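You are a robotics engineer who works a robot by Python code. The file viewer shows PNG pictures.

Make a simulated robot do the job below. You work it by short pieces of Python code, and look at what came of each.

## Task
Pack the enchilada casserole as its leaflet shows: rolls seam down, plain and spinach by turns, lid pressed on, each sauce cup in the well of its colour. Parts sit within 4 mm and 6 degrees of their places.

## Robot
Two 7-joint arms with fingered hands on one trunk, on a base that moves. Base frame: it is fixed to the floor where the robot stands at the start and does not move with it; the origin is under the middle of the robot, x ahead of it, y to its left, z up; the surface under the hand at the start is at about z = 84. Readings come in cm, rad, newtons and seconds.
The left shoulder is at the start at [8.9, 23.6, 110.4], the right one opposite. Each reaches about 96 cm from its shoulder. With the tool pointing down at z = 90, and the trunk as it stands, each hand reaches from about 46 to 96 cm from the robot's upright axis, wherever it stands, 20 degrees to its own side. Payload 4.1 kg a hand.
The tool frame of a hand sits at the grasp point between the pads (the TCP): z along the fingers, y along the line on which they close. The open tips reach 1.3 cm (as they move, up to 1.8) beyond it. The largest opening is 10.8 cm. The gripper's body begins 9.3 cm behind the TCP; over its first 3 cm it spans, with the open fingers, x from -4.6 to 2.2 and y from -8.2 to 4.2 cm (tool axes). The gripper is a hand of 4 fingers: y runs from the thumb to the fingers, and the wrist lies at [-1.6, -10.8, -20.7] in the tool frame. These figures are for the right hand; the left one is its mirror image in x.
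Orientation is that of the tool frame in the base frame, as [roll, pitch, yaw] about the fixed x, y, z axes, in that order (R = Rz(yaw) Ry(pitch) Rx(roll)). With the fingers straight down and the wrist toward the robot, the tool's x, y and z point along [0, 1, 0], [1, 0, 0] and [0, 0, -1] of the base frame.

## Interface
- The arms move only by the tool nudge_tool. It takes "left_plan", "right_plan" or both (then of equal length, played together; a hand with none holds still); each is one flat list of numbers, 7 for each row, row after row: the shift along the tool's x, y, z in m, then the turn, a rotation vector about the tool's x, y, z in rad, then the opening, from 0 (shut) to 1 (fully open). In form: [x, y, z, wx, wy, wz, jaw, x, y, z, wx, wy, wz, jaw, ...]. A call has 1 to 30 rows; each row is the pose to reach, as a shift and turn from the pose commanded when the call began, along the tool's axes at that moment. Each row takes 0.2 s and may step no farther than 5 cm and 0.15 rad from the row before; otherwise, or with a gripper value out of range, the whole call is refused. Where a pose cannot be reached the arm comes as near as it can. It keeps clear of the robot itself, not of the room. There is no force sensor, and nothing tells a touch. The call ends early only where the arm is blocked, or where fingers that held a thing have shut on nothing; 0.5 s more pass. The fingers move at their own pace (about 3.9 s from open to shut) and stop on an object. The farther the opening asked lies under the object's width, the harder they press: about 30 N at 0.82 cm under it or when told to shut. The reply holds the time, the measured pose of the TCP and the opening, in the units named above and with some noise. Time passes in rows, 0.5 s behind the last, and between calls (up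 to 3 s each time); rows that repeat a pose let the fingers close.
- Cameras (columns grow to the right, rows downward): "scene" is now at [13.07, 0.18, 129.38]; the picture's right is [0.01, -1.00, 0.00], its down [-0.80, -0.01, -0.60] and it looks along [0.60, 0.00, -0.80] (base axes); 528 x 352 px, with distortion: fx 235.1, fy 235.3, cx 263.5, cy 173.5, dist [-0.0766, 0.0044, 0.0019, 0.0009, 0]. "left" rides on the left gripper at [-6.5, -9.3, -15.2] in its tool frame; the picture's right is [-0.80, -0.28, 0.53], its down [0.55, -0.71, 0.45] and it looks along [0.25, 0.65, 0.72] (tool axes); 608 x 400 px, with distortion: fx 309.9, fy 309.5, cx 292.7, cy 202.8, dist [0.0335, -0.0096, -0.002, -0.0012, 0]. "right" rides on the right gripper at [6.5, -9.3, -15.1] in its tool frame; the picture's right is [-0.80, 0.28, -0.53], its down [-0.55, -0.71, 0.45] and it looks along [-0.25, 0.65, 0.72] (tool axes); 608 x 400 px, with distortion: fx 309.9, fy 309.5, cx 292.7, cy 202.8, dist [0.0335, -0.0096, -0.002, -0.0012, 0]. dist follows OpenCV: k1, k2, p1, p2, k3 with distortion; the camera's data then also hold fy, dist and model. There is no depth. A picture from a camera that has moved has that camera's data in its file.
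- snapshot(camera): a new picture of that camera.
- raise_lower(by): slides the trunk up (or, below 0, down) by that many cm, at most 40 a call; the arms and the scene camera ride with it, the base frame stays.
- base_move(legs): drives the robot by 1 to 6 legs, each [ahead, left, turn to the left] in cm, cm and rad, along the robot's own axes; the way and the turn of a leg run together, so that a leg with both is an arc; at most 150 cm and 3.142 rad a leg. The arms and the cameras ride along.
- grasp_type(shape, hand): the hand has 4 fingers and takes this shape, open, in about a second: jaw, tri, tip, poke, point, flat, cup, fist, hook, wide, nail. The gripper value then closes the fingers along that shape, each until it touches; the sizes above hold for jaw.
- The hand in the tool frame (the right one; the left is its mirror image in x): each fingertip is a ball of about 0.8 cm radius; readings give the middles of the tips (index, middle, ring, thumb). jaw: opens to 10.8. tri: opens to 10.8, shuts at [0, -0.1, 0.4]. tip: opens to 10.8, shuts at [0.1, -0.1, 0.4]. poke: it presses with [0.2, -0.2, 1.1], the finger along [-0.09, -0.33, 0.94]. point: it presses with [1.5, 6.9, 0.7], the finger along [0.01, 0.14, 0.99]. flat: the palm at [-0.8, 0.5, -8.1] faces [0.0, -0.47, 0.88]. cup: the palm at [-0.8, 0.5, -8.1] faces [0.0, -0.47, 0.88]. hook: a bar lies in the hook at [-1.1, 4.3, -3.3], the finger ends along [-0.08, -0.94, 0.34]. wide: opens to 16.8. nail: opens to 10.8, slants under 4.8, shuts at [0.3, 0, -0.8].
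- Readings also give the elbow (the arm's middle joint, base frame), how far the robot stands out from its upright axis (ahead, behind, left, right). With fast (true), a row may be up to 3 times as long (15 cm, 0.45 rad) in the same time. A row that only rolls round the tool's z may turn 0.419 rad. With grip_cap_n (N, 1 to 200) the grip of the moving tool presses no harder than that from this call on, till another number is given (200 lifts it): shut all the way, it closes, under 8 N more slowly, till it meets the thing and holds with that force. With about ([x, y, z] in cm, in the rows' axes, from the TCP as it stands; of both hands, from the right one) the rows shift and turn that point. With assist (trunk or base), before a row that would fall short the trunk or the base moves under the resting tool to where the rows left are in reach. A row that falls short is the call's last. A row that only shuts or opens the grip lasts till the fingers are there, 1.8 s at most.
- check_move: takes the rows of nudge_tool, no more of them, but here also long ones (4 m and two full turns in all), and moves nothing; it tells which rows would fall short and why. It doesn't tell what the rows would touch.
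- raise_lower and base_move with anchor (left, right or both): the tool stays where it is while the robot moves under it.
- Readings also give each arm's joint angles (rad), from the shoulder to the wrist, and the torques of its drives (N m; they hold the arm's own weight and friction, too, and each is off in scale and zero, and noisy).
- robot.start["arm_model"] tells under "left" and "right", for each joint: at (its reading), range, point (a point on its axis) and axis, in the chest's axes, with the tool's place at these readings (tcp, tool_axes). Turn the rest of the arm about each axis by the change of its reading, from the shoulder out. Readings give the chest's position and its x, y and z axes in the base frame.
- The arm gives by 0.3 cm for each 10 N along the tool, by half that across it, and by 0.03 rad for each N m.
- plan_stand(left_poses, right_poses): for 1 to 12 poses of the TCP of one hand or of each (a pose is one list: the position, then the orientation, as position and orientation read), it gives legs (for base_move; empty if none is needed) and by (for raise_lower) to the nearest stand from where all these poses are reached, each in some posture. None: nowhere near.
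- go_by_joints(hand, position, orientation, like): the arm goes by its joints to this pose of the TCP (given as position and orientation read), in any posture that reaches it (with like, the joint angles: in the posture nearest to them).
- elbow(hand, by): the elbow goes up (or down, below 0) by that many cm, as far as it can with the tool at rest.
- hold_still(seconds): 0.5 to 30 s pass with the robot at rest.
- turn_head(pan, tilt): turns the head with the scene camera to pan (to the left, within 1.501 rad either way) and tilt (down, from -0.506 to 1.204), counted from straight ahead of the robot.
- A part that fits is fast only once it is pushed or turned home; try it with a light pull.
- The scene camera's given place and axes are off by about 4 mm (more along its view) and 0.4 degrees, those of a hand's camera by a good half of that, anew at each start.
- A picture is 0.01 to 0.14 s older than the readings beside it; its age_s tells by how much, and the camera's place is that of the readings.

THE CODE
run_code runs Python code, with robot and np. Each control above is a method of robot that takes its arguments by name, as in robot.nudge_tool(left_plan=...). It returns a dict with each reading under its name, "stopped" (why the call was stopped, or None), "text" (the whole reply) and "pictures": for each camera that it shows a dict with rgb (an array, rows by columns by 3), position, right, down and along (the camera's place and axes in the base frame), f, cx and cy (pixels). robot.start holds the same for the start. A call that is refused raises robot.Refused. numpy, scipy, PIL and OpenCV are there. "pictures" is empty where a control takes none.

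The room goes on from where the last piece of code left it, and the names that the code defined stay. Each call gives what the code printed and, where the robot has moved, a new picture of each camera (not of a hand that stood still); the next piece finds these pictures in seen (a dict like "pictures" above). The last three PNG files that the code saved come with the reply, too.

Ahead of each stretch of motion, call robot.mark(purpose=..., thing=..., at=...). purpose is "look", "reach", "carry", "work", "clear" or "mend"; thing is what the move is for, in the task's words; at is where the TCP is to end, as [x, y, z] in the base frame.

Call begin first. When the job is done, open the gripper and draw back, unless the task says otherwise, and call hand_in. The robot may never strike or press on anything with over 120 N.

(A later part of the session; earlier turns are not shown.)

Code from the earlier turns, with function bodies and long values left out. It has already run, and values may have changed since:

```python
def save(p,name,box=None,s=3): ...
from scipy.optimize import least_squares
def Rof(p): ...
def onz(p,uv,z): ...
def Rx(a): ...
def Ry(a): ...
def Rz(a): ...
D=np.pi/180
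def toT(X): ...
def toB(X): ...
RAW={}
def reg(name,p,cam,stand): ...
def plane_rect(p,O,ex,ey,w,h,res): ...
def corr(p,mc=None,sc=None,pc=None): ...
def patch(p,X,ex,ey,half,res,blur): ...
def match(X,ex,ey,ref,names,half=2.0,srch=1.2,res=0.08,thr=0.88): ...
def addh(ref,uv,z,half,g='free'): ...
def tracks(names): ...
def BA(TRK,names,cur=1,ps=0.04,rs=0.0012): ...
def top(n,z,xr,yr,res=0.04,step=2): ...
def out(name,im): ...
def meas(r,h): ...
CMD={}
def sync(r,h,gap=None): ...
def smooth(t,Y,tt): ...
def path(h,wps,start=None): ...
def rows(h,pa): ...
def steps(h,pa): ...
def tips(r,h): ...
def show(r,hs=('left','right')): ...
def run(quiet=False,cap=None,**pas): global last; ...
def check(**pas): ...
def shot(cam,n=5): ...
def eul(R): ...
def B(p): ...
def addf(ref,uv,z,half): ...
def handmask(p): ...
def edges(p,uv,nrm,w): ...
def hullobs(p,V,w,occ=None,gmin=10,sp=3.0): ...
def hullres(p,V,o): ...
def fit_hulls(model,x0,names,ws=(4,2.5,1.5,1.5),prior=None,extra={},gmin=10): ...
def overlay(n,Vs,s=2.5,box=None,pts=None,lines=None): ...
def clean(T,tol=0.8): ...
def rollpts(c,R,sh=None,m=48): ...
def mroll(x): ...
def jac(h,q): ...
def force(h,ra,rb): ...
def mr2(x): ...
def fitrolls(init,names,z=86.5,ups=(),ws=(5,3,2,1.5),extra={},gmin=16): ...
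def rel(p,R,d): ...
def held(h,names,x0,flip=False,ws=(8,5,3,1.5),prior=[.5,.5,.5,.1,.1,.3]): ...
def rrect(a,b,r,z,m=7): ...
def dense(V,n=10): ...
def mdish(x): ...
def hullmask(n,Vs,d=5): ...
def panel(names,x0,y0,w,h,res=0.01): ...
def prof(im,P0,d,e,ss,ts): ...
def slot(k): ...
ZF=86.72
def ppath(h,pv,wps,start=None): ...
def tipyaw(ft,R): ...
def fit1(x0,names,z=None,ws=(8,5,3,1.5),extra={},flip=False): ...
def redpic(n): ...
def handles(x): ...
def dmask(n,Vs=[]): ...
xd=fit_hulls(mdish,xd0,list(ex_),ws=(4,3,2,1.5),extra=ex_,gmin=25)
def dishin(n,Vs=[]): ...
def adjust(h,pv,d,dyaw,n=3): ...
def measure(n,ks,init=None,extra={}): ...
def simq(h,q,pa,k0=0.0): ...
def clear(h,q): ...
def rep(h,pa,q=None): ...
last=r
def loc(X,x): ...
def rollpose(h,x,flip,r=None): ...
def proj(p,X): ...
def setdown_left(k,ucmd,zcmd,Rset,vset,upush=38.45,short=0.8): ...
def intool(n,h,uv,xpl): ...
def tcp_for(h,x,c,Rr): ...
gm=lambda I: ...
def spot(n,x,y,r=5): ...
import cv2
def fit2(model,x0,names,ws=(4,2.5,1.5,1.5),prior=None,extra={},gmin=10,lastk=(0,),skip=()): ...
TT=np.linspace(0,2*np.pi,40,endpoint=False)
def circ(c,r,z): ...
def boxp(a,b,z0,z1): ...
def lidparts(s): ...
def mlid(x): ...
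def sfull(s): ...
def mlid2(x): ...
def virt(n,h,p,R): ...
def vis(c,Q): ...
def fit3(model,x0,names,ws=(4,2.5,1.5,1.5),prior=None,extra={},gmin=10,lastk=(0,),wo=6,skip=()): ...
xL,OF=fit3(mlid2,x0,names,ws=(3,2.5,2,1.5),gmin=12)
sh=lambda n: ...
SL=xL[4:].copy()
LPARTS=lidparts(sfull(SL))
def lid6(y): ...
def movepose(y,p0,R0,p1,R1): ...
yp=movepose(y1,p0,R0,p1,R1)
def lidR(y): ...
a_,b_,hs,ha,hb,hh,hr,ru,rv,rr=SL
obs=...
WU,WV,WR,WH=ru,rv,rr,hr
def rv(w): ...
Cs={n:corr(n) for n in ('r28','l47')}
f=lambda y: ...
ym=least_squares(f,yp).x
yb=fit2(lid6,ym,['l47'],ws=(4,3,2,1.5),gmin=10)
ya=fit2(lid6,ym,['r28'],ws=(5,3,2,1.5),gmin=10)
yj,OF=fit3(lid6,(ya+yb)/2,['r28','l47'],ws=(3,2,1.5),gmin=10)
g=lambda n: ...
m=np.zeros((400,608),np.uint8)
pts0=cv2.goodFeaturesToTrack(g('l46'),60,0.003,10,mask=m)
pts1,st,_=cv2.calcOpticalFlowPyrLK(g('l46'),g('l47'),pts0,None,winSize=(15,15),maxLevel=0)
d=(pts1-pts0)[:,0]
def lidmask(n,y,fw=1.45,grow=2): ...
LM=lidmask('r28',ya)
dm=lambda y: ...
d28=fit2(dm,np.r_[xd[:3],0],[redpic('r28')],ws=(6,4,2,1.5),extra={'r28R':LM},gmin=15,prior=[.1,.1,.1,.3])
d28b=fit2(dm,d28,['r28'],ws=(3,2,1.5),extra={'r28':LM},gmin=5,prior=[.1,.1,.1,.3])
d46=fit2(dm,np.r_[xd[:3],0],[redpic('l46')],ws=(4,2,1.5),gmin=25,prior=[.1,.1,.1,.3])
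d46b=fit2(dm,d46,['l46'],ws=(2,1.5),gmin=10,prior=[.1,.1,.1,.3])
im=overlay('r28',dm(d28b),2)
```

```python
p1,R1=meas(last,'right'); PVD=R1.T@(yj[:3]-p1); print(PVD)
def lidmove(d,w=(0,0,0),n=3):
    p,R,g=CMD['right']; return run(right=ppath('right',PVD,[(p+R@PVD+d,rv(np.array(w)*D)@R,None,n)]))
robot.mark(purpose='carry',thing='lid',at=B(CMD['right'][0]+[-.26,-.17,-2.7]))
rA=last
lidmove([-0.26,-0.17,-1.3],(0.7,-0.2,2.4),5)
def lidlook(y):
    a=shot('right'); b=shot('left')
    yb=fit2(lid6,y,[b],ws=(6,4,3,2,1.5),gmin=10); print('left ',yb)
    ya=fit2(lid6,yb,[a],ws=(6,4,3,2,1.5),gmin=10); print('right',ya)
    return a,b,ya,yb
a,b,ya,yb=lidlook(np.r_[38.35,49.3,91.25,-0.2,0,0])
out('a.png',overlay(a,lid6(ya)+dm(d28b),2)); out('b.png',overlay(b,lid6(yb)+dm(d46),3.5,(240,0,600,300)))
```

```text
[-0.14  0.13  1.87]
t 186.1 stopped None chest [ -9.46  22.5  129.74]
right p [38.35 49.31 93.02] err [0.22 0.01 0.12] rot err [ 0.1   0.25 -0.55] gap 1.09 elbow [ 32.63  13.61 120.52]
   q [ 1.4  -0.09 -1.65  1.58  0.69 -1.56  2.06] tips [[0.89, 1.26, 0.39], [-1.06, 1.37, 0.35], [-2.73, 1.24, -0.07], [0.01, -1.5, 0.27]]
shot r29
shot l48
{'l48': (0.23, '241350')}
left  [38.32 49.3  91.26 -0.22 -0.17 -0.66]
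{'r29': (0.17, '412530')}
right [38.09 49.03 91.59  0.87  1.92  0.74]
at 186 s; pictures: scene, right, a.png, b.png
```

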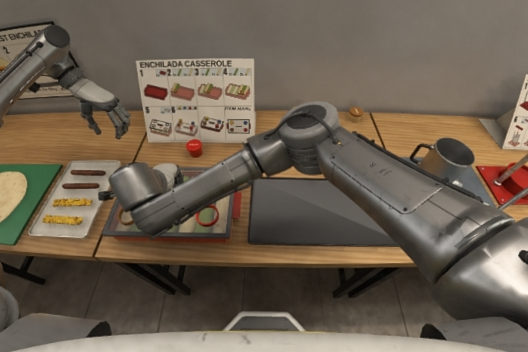

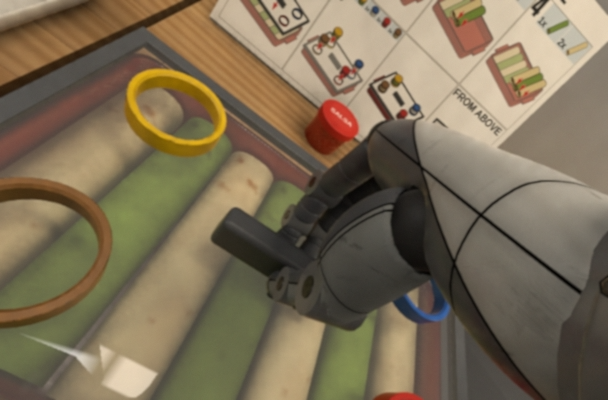

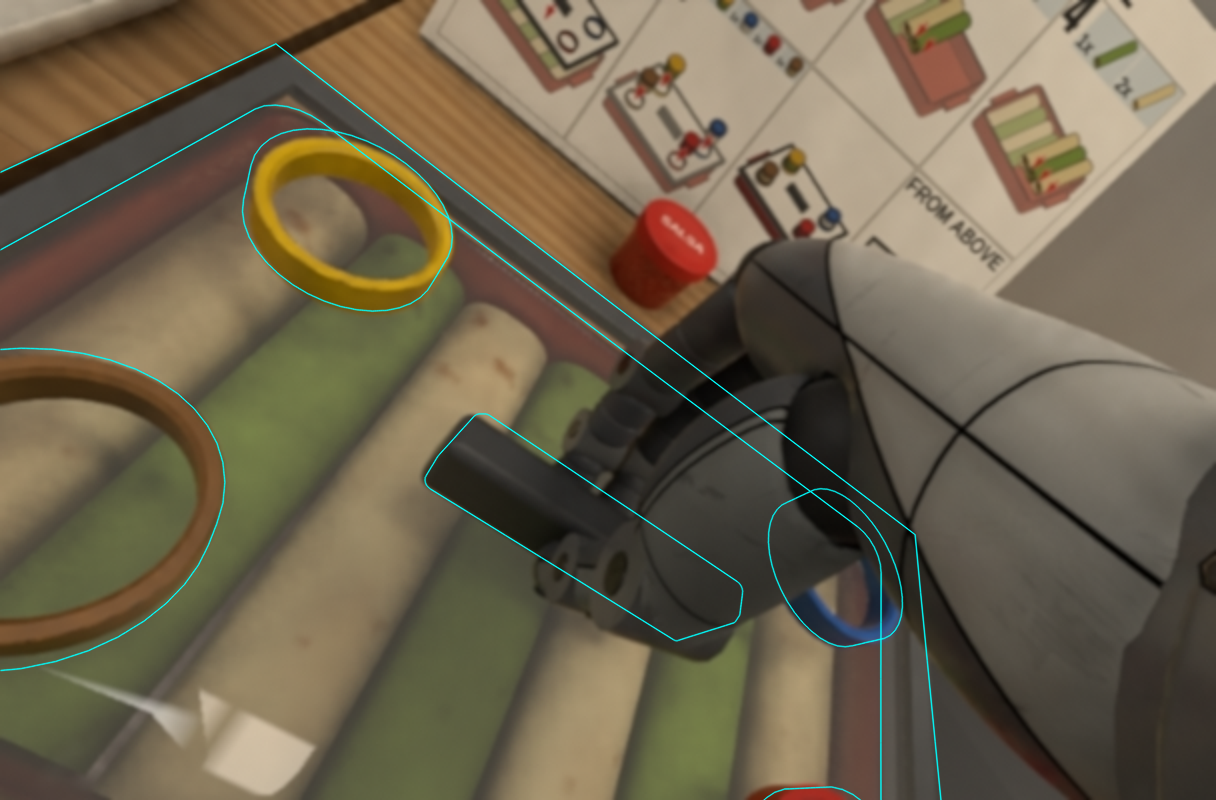

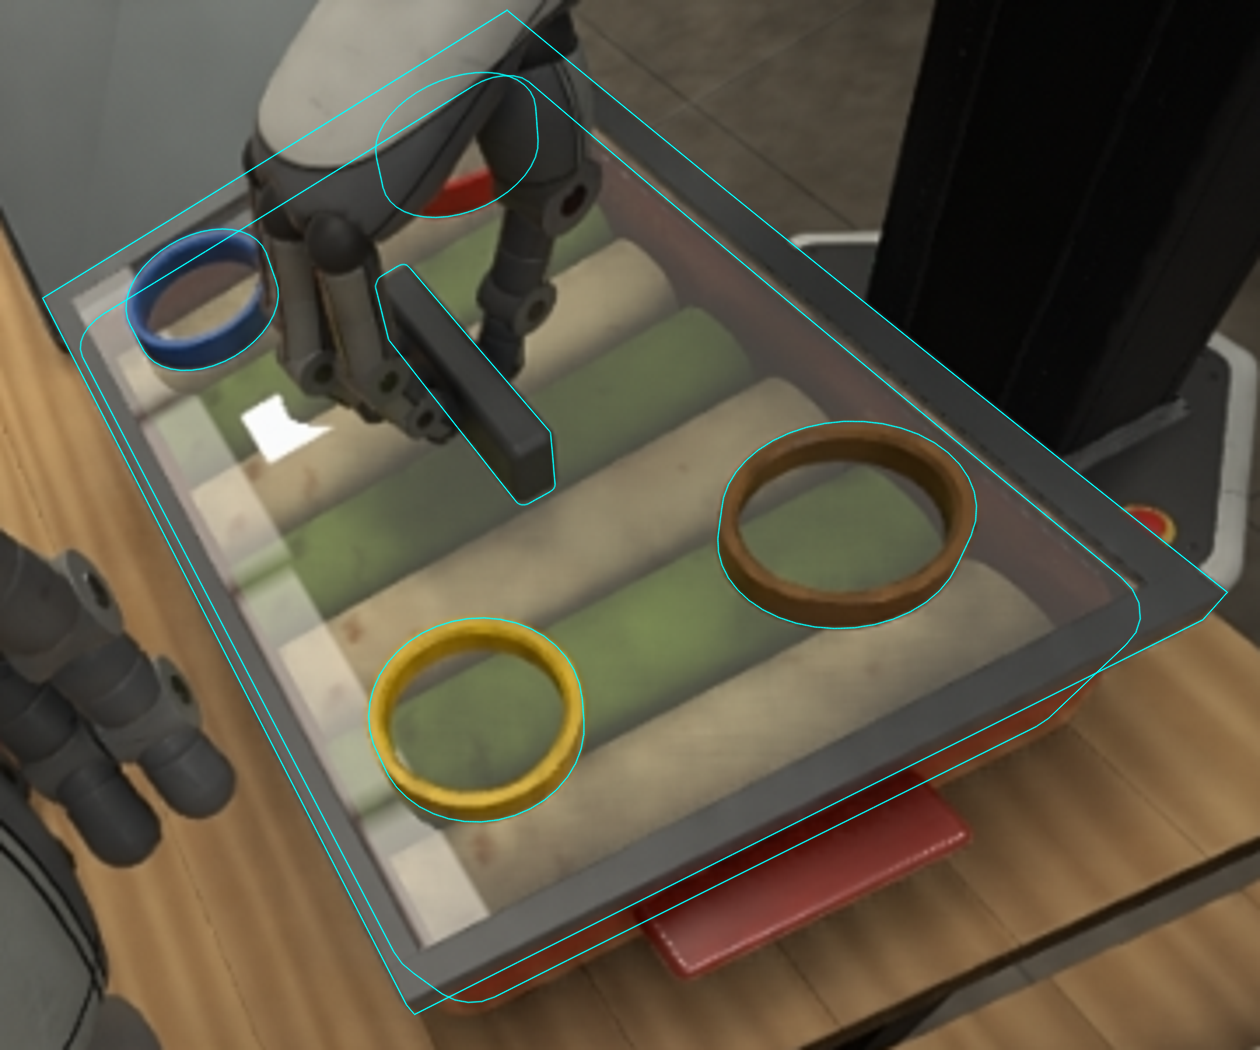

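```python
def Lfit(n,y0,tries=((0,0,0,0,0,0),),ws=(3,2,1.5,1.5)):
    return fit2(lid6,y0,[n],ws=ws,gmin=10)
y28=np.r_[38.62,49.35,92.43,-2.44,0.45,-0.55]
def campose(n):
    c=corr(n); return c['position'],np.c_[c['right'],c['down'],c['along']]
yp=movepose(y28,*campose('r28'),*campose('r29')); print(yp)
ya=Lfit('r29',yp+[0,0,0,0,0,-0.5]); print(ya)
LM=lidmask('r29',ya,grow=0,fw=1.3)
d29=fit2(dm,d28b,['r29'],ws=(3,2,1.5),extra={'r29':LM},gmin=5,prior=[.1,.1,.1,3]); print('r29 rgb',d29)
# rolls' spots as reference
for n,L in (('r28',[(3,(484,383)),(3,(296,668))]),('r29',[(3,(505,365)),(3,(303,642))])):
    for k,(px,py) in L:
        s_=spot(n,px/2-.25,py/2-.25,5); print(n,onz(corr(n),s_,ZF+1.7))
for (px,py) in [(318,597),(648,433)]:
    s_=spot('l46',250+px/3.5-.36,10+py/3.5-.36,4); print('l46',onz(corr('l46'),s_,ZF+1.7))
out('a.png',overlay('r29',lid6(ya)+dm(d29),2))
```

```text
[38.3  49.1  91.1  -0.13  0.12  0.32]
{'r29': (0.13, '412530')}
[38.3  49.08 91.11 -0.04  0.05 -0.37]
{'r29': (0.07, '0')}
r29 rgb [38.96 49.01  0.36 -0.23]
r28 [45.57 53.55 88.42]
r28 [33.14 54.15 88.42]
r29 [45.46 53.42 88.42]
r29 [33.07 54.04 88.42]
l46 [45.58 53.51 88.42]
l46 [33.11 54.2  88.42]
at 186 s; pictures: a.png
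```

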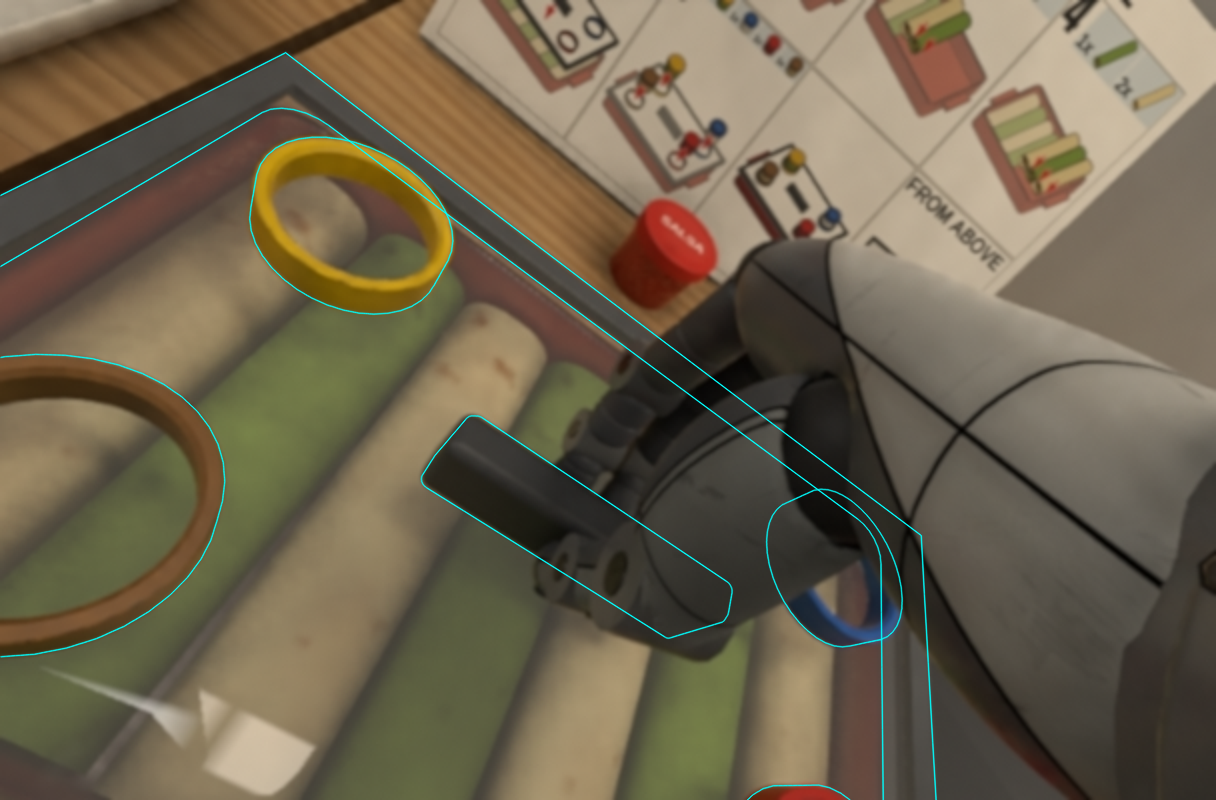

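```python
rB=last
lidmove([0,0,-1.15],(0.3,0,0.05),6)
print('force',force('right',rB,last))
def lidlook(yl,prevR,prevy):
    a=shot('right'); b=shot('left')
    yb=fit2(lid6,yl,[b],ws=(5,4,3,2,1.5),gmin=10); print('left ',yb)
    yp=movepose(prevy,*campose(prevR),*campose(a)); print('pred ',yp); yp[3:]=yb[3:]+[.18,.25,.25]
    ya=Lfit(a,yp); print('right',ya)
    out('a.png',overlay(a,lid6(ya),2)); out('b.png',overlay(b,lid6(yb)+dm(d46),3.5,(240,0,600,300)))
    return a,b,ya,yb
a,b,ya,yb=lidlook(np.r_[38.32,49.3,90.2,-0.2,-0.1,-0.3],'r29',ya)
```

```text
t 187.8 stopped None chest [ -9.51  22.5  129.74]
right p [38.26 49.41 92.04] err [0.13 0.12 0.29] rot err [-0.32  0.25 -0.14] gap 1.13 elbow [ 32.64  13.72 119.95]
   q [ 1.39 -0.1  -1.66  1.57  0.68 -1.54  2.06] tips [[0.89, 1.26, 0.39], [-1.01, 1.31, 0.27], [-2.73, 1.24, -0.07], [0.01, -1.29, 0.27]]
force [-0.6   1.14  7.07]
shot r30
shot l49
{'l49': (0.23, '241350')}
left  [38.36 49.34 90.35 -0.22 -0.06  0.02]
pred  [38.24 49.2  90.18  0.41  0.08 -0.3 ]
{'r30': (0.15, '412530')}
right [38.24 49.23 90.25  0.05  0.25  0.29]
at 188 s; pictures: scene, right, a.png, b.png
```

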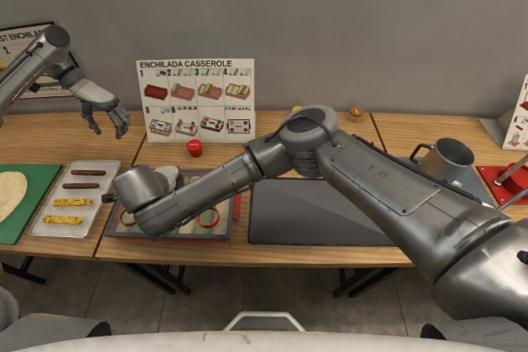

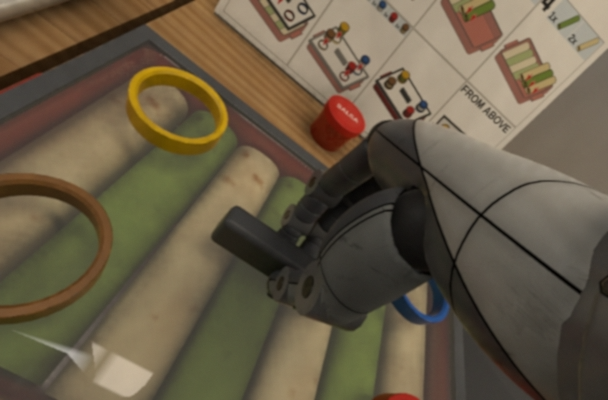

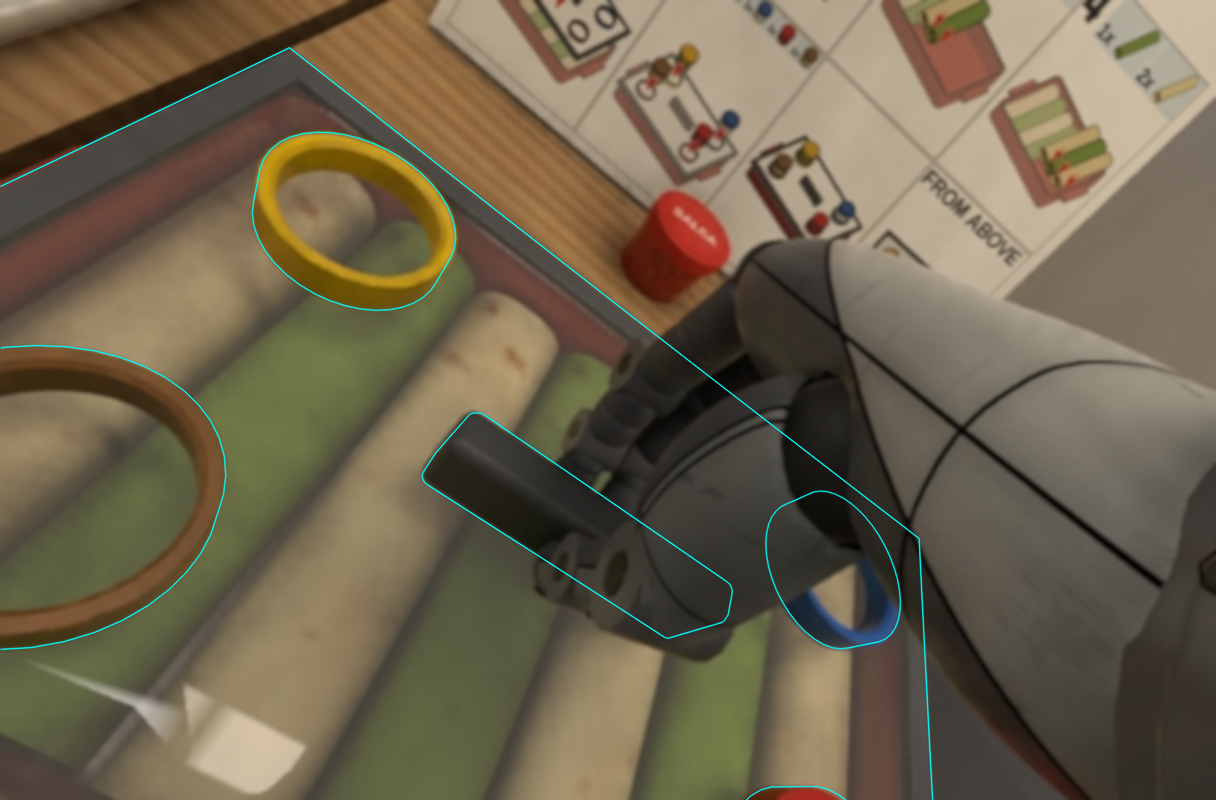

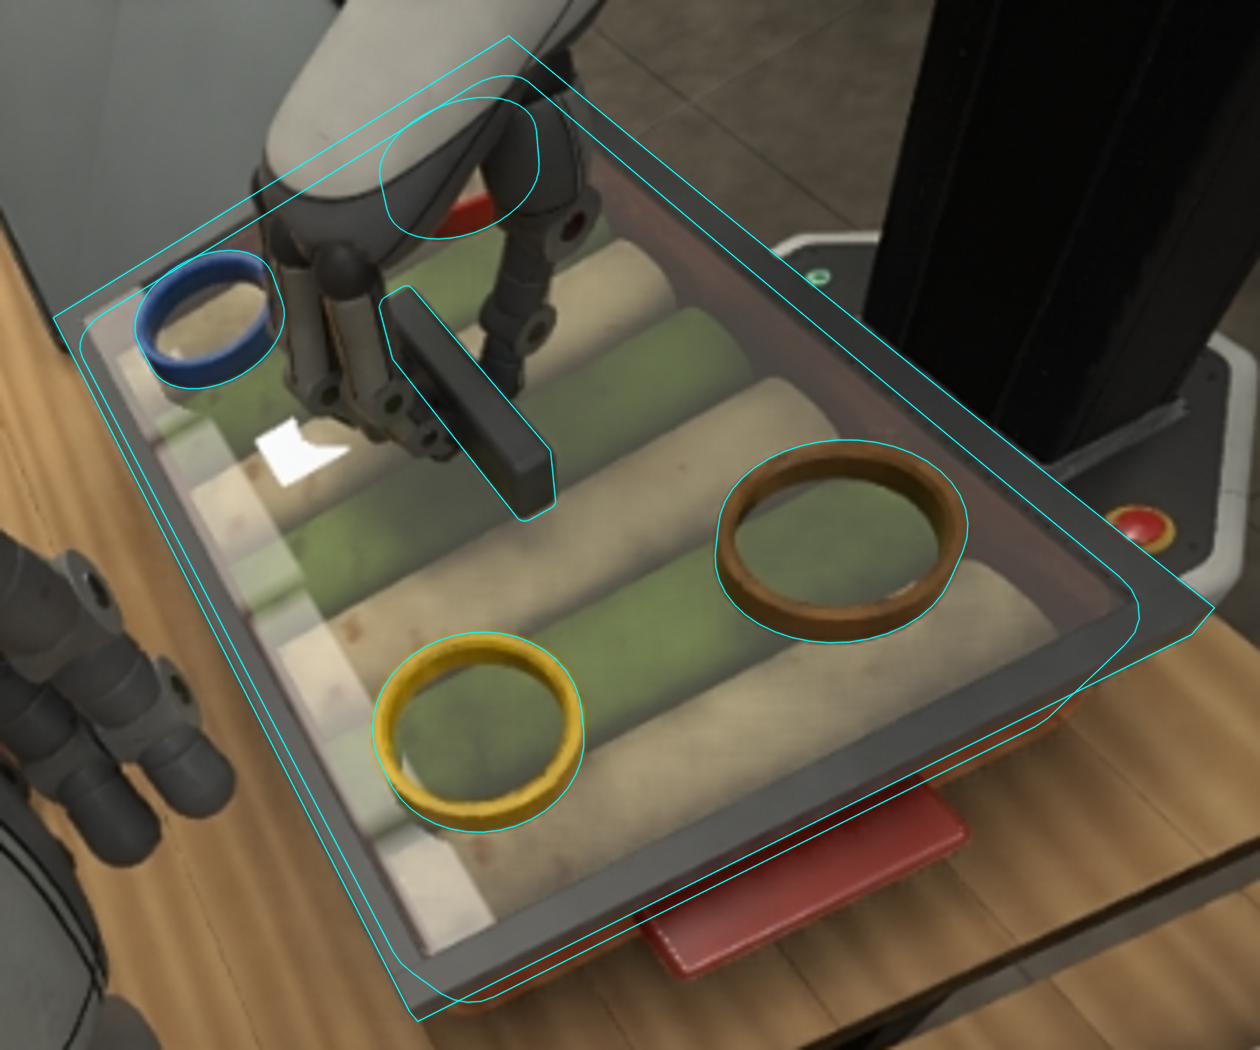

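```python
robot.mark(purpose='work',thing='lid, pressed on',at=B(CMD['right'][0]+[0,0,-1.1]))
p,R,g=CMD['right']
run(right=path('right',[(p+[0,0,-1.1],None,None,6)]),cap=35)
print('force',force('right',rB,last))
a,b,ya,yb=lidlook(np.r_[38.35,49.3,90.0,-0.2,-0.1,0],a,ya)
```

```text
t 189.5 stopped None chest [ -9.64  22.31 129.69]
right p [38.32 49.41 91.92] err [0.19 0.12 1.27] rot err [-0.13 -0.04 -0.43] gap 1.11 elbow [ 32.79  13.81 120.11]
   q [ 1.4  -0.1  -1.67  1.55  0.68 -1.53  2.07] tips [[1.16, 1.24, 0.32], [-1.01, 1.31, 0.27], [-2.73, 1.24, -0.07], [-0.03, -1.26, 0.14]]
force [-2.62 -2.74 27.76]
shot r31
shot l50
{'l50': (0.22, '241350')}
left  [38.29 49.21 90.3  -0.15 -0.07  0.03]
pred  [38.33 49.25 90.21 -0.31 -0.1   0.39]
{'r31': (0.14, '412530')}
right [38.34 49.26 90.34  0.03  0.08  0.28]
at 189 s; pictures: scene, a.png, b.png
```

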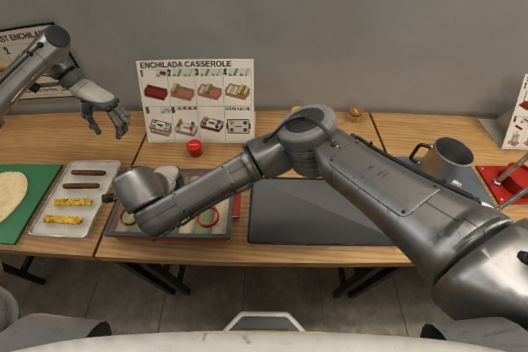

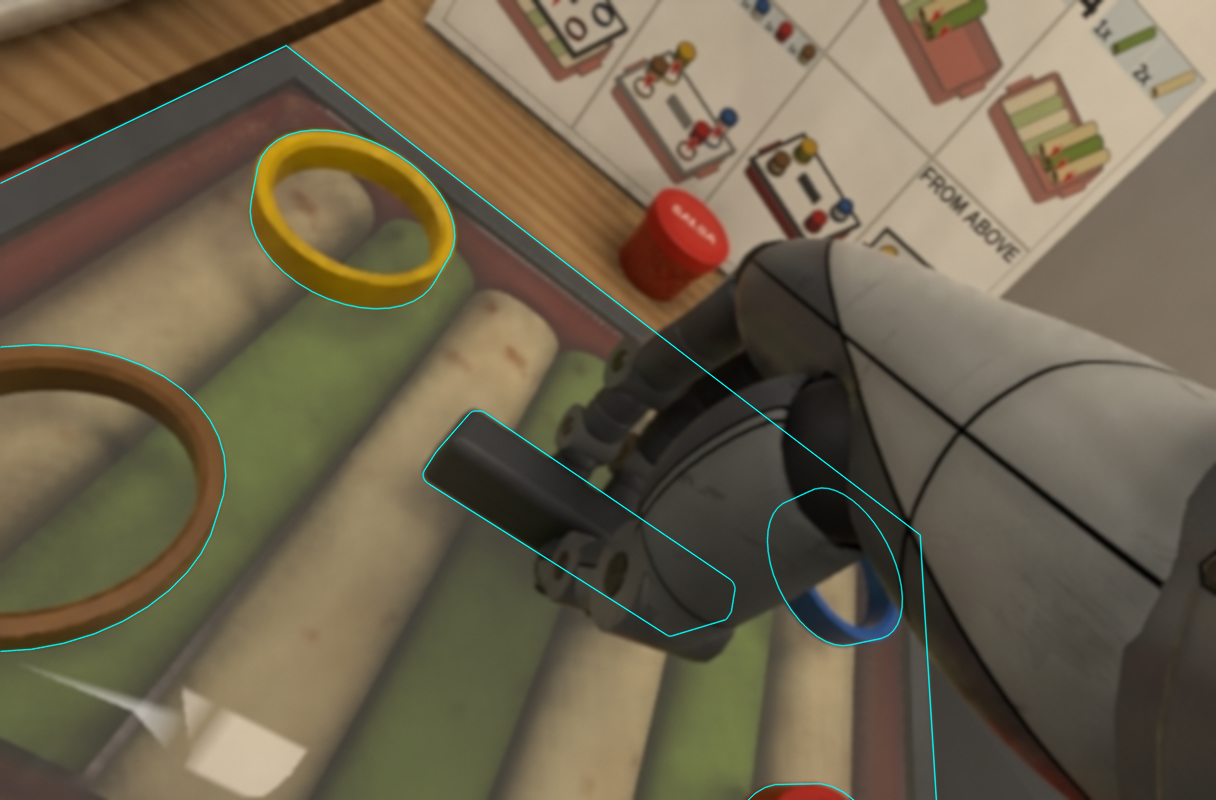

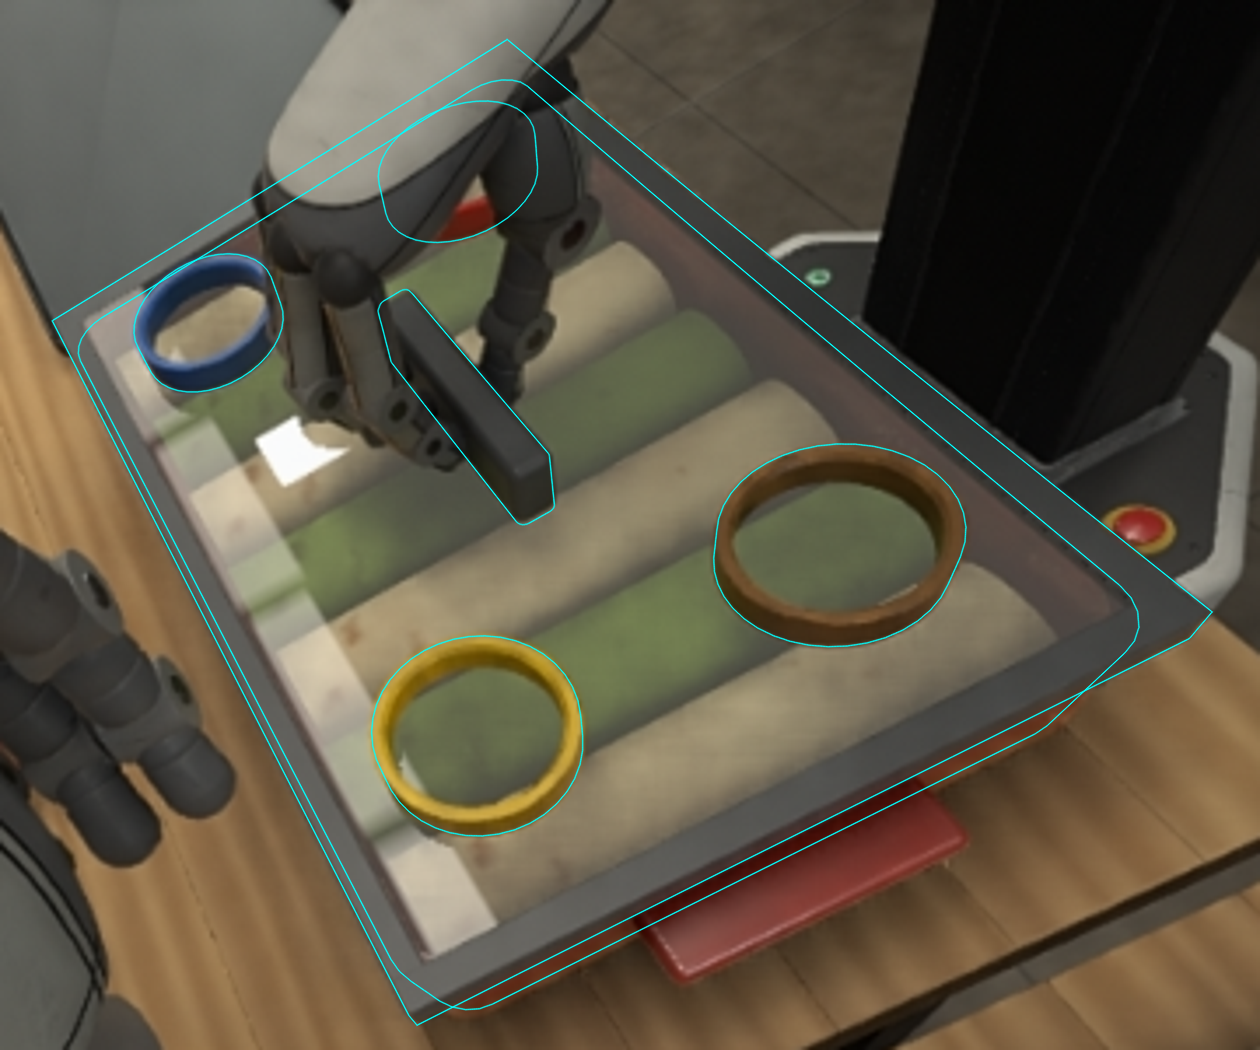

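```python
def profile(n,P0,d1,d2,r1,r2,res=0.02):
    """picture resampled on the plane P0+a*d1+b*d2 (rows: b from high to low)"""
    c=corr(n); aa=np.arange(*r1,res); bb=np.arange(r2[1],r2[0],-res)
    X=np.array(P0)+aa[None,:,None]*np.array(d1)+bb[:,None,None]*np.array(d2)
    uv=proj(c,X.reshape(-1,3)).reshape(len(bb),len(aa),2).astype(np.float32)
    return cv2.remap(c['rgb'],uv[...,0],uv[...,1],cv2.INTER_CUBIC),bb
def strip(n,P0,d1,r1,r2,d2=(0,0,1),gain=1.5,res=0.01):
    im,bb=profile(n,P0,d1,d2,r1,r2,res); m=im.astype(float).mean(1)
    im=np.clip(np.concatenate([cv2.resize(im,(160,len(bb))),np.repeat(m[:,None],80,1)],1)*gain,0,255).astype(np.uint8).copy()
    for t in np.arange(np.ceil(r2[0]*5)/5,r2[1],0.2):
        yy=int((r2[1]-t)/res); cv2.line(im,(225,yy),(240,yy),(0,255,255),1); cv2.putText(im,'%.1f'%t,(190,yy+3),0,0.35,(255,255,0),1)
    cv2.putText(im,n,(3,14),0,0.5,(255,255,255),1)
    return im
S=[]
y26=np.r_[64.53,0.16,85.27,-1.57,0.14,0.29]; R_=lidR(y26)
S.append(strip('r26',y26[:3]+R_@[SL[0]-1.3,0,0],R_[:,1],(1,6),(-2,1.5)))
S.append(strip('r26',y26[:3]+R_@[0,SL[1]-1.3,0],R_[:,0],(0,8),(-2,1.5)))
S.append(strip('r26',y26[:3]+R_@[0,-SL[1]+1.3,0],R_[:,0],(-3,3),(-2,1.5)))
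y38=np.r_[xL[:3]+[-0.08,-0.02,-0.08],xL[3],0,0]; R_=lidR(y38)
S.append(strip('l38',y38[:3]+R_@[SL[0]-1.3,0,0],R_[:,1],(-6,6),(-2,1.5)))
y25=np.r_[xL[:3]+[0.15,0.04,0.07],xL[3],0,0]
S.append(strip('r25',y25[:3]+R_@[SL[0]-1.3,0,0],R_[:,1],(0,7),(-2,1.5)))
out('a.png',np.concatenate(S,1))
# dish handle top corners
save(RAW['l30'],'b.png',(330,290,540,400),5); save(RAW['l46'],'c.png',(380,190,590,300),5)
```

```text
at 189 s; pictures: a.png, b.png, c.png
```

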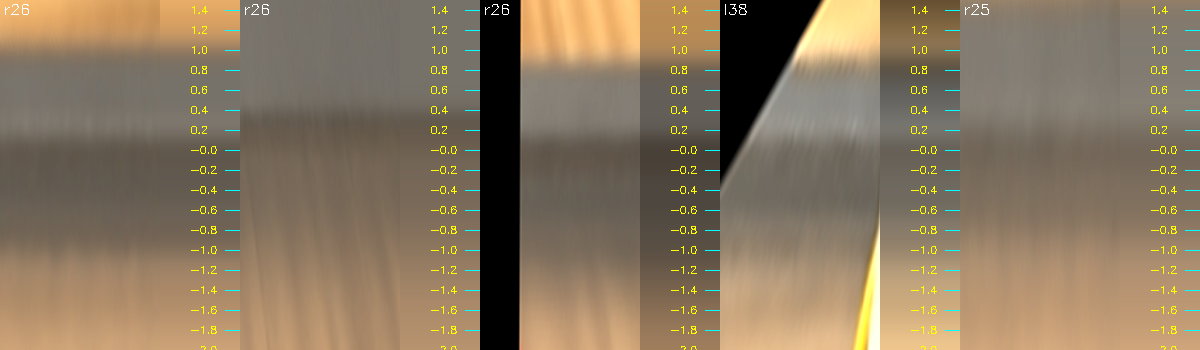

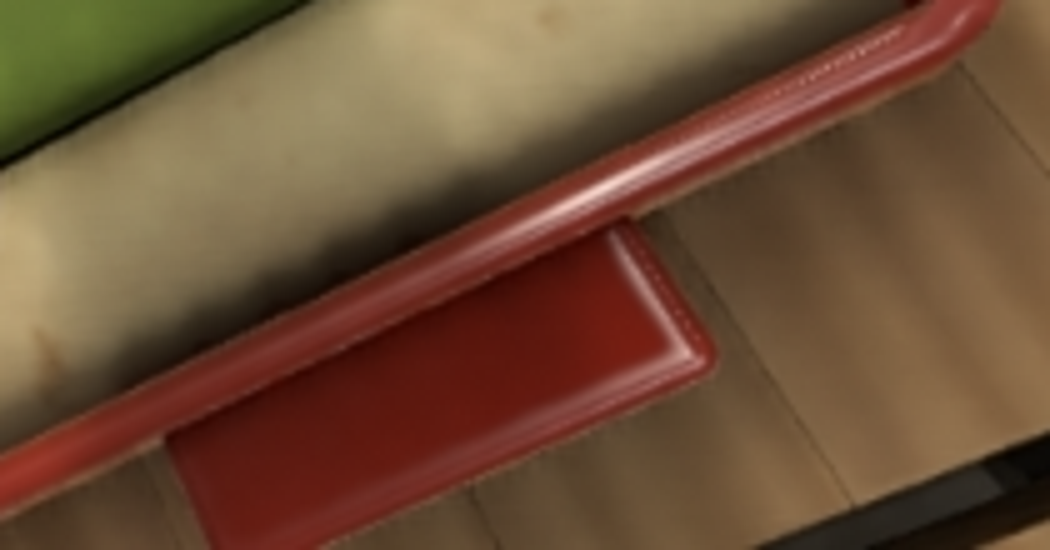

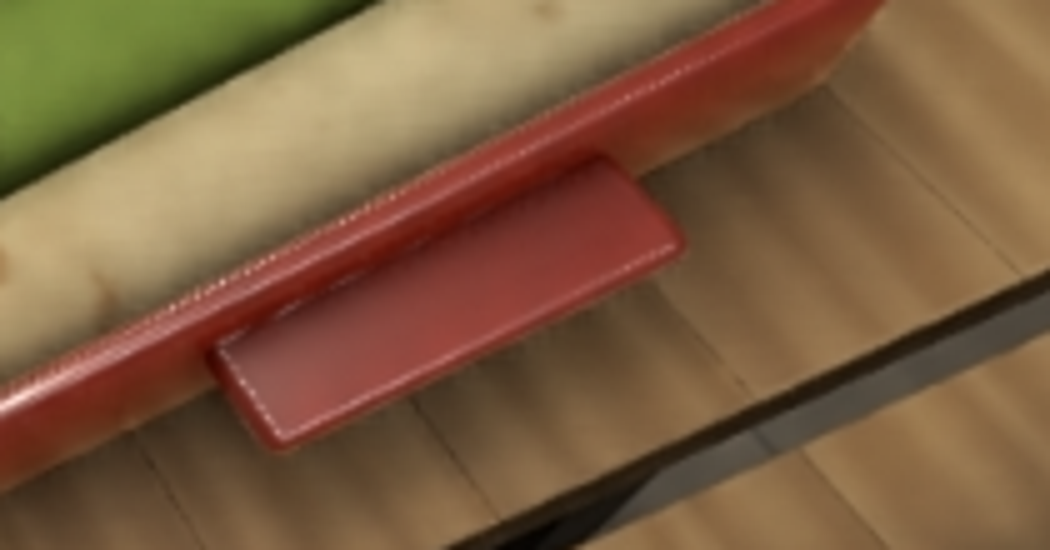

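```python
S=[]
for n in ['r12','r13','r22','r21']:
    S.append(strip(n,[38.35,49.2-17.27,0],[1,0,0],(-3,3),(83.5,90.5),gain=2))
S.append(strip('l46',[38.35,49.24+17.29,0],[1,0,0],(-3,3),(83.5,90.5)))
S.append(strip('l50',[38.35,49.24+17.29,0],[1,0,0],(-3,3),(83.5,90.5),gain=2))
out('a.png',np.concatenate(S,1))
save(RAW['l45'],'b.png',(100,330,180,400),12); save(RAW['l0'],'c.png',(400,75,490,140),12)
```

```text
at 189 s; pictures: a.png, b.png, c.png
```

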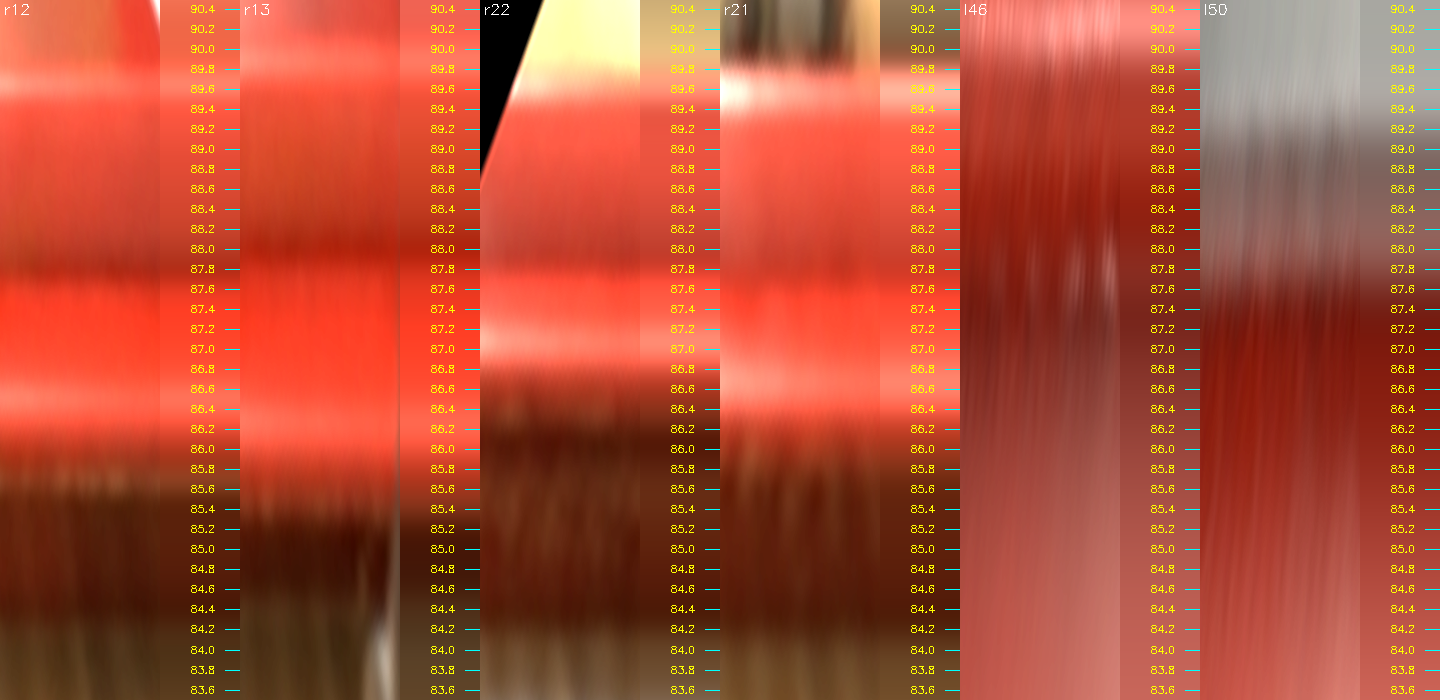

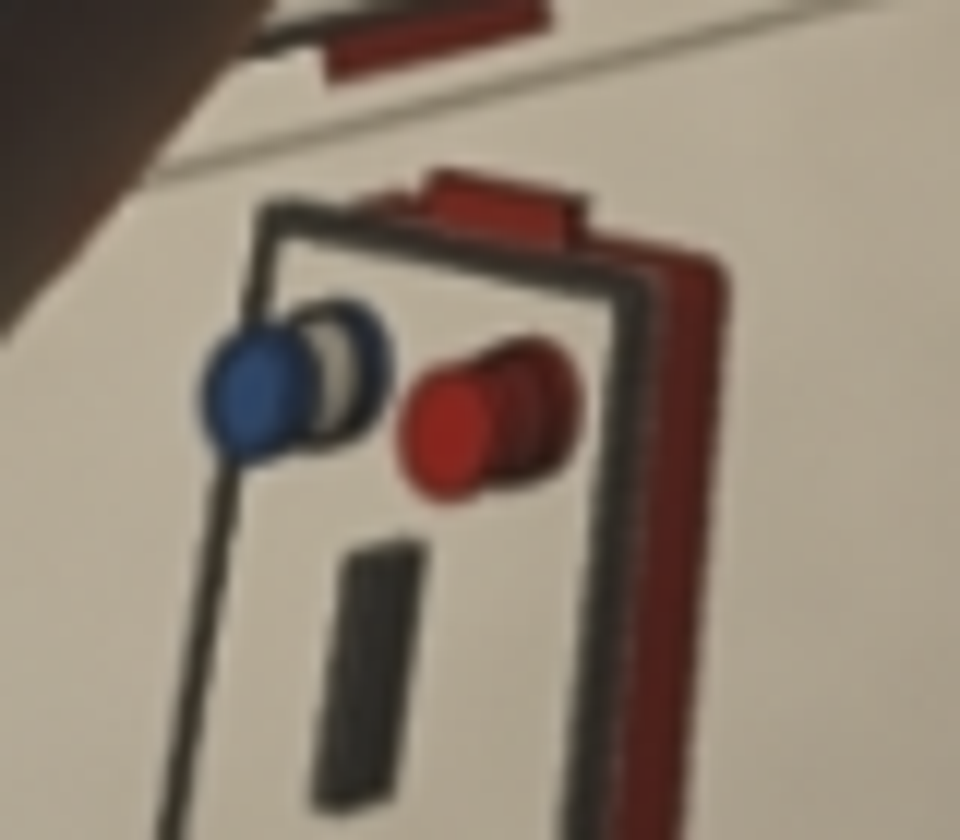

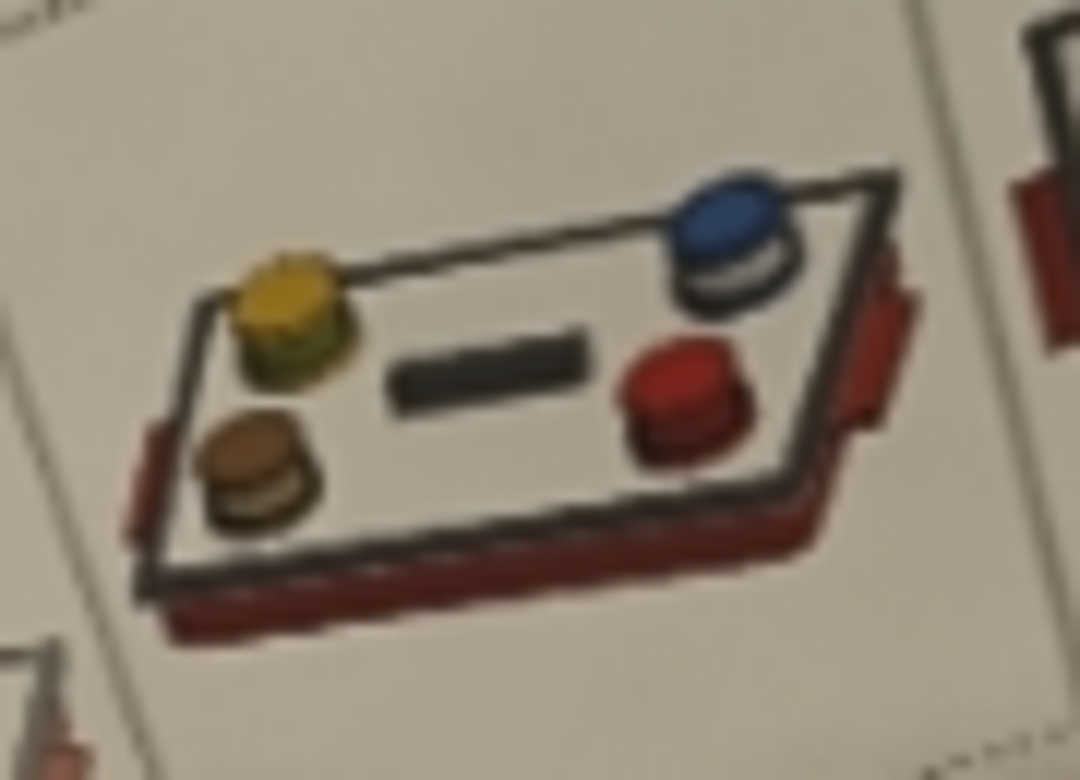

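```python
p,R,g=CMD['right']
robot.mark(purpose='work',thing='lid, pressed on',at=B(p+[0,0,-0.9]))
run(right=path('right',[(p+[0,0,-0.9],None,None,5)]))
print('force',force('right',rB,last))
a,b,ya,yb=lidlook(np.r_[38.32,49.25,90.1,-0.2,-0.1,0],a,ya)
```

```text
t 191.0 stopped None chest [ -9.81  22.39 129.6 ]
right p [38.39 49.34 91.69] err [0.26 0.04 1.94] rot err [ 0.23 -0.43 -0.21] gap 1.13 elbow [ 32.41  14.05 120.06]
   q [ 1.39 -0.1  -1.68  1.55  0.67 -1.52  2.07] tips [[0.98, 1.3, 0.4], [-1.01, 1.31, 0.27], [-2.68, 1.35, -0.04], [-0.03, -1.26, 0.14]]
force [-3.27 -2.2  43.44]
shot r32
shot l51
{'l51': (0.24, '241350')}
left  [38.33 49.27 90.09 -0.08 -0.13  0.11]
pred  [38.44 49.28 90.09  0.33 -0.34  0.53]
{'r32': (0.11, '412530')}
right [38.45 49.27 90.16  0.07  0.05  0.2 ]
at 191 s; pictures: scene, a.png, b.png
```

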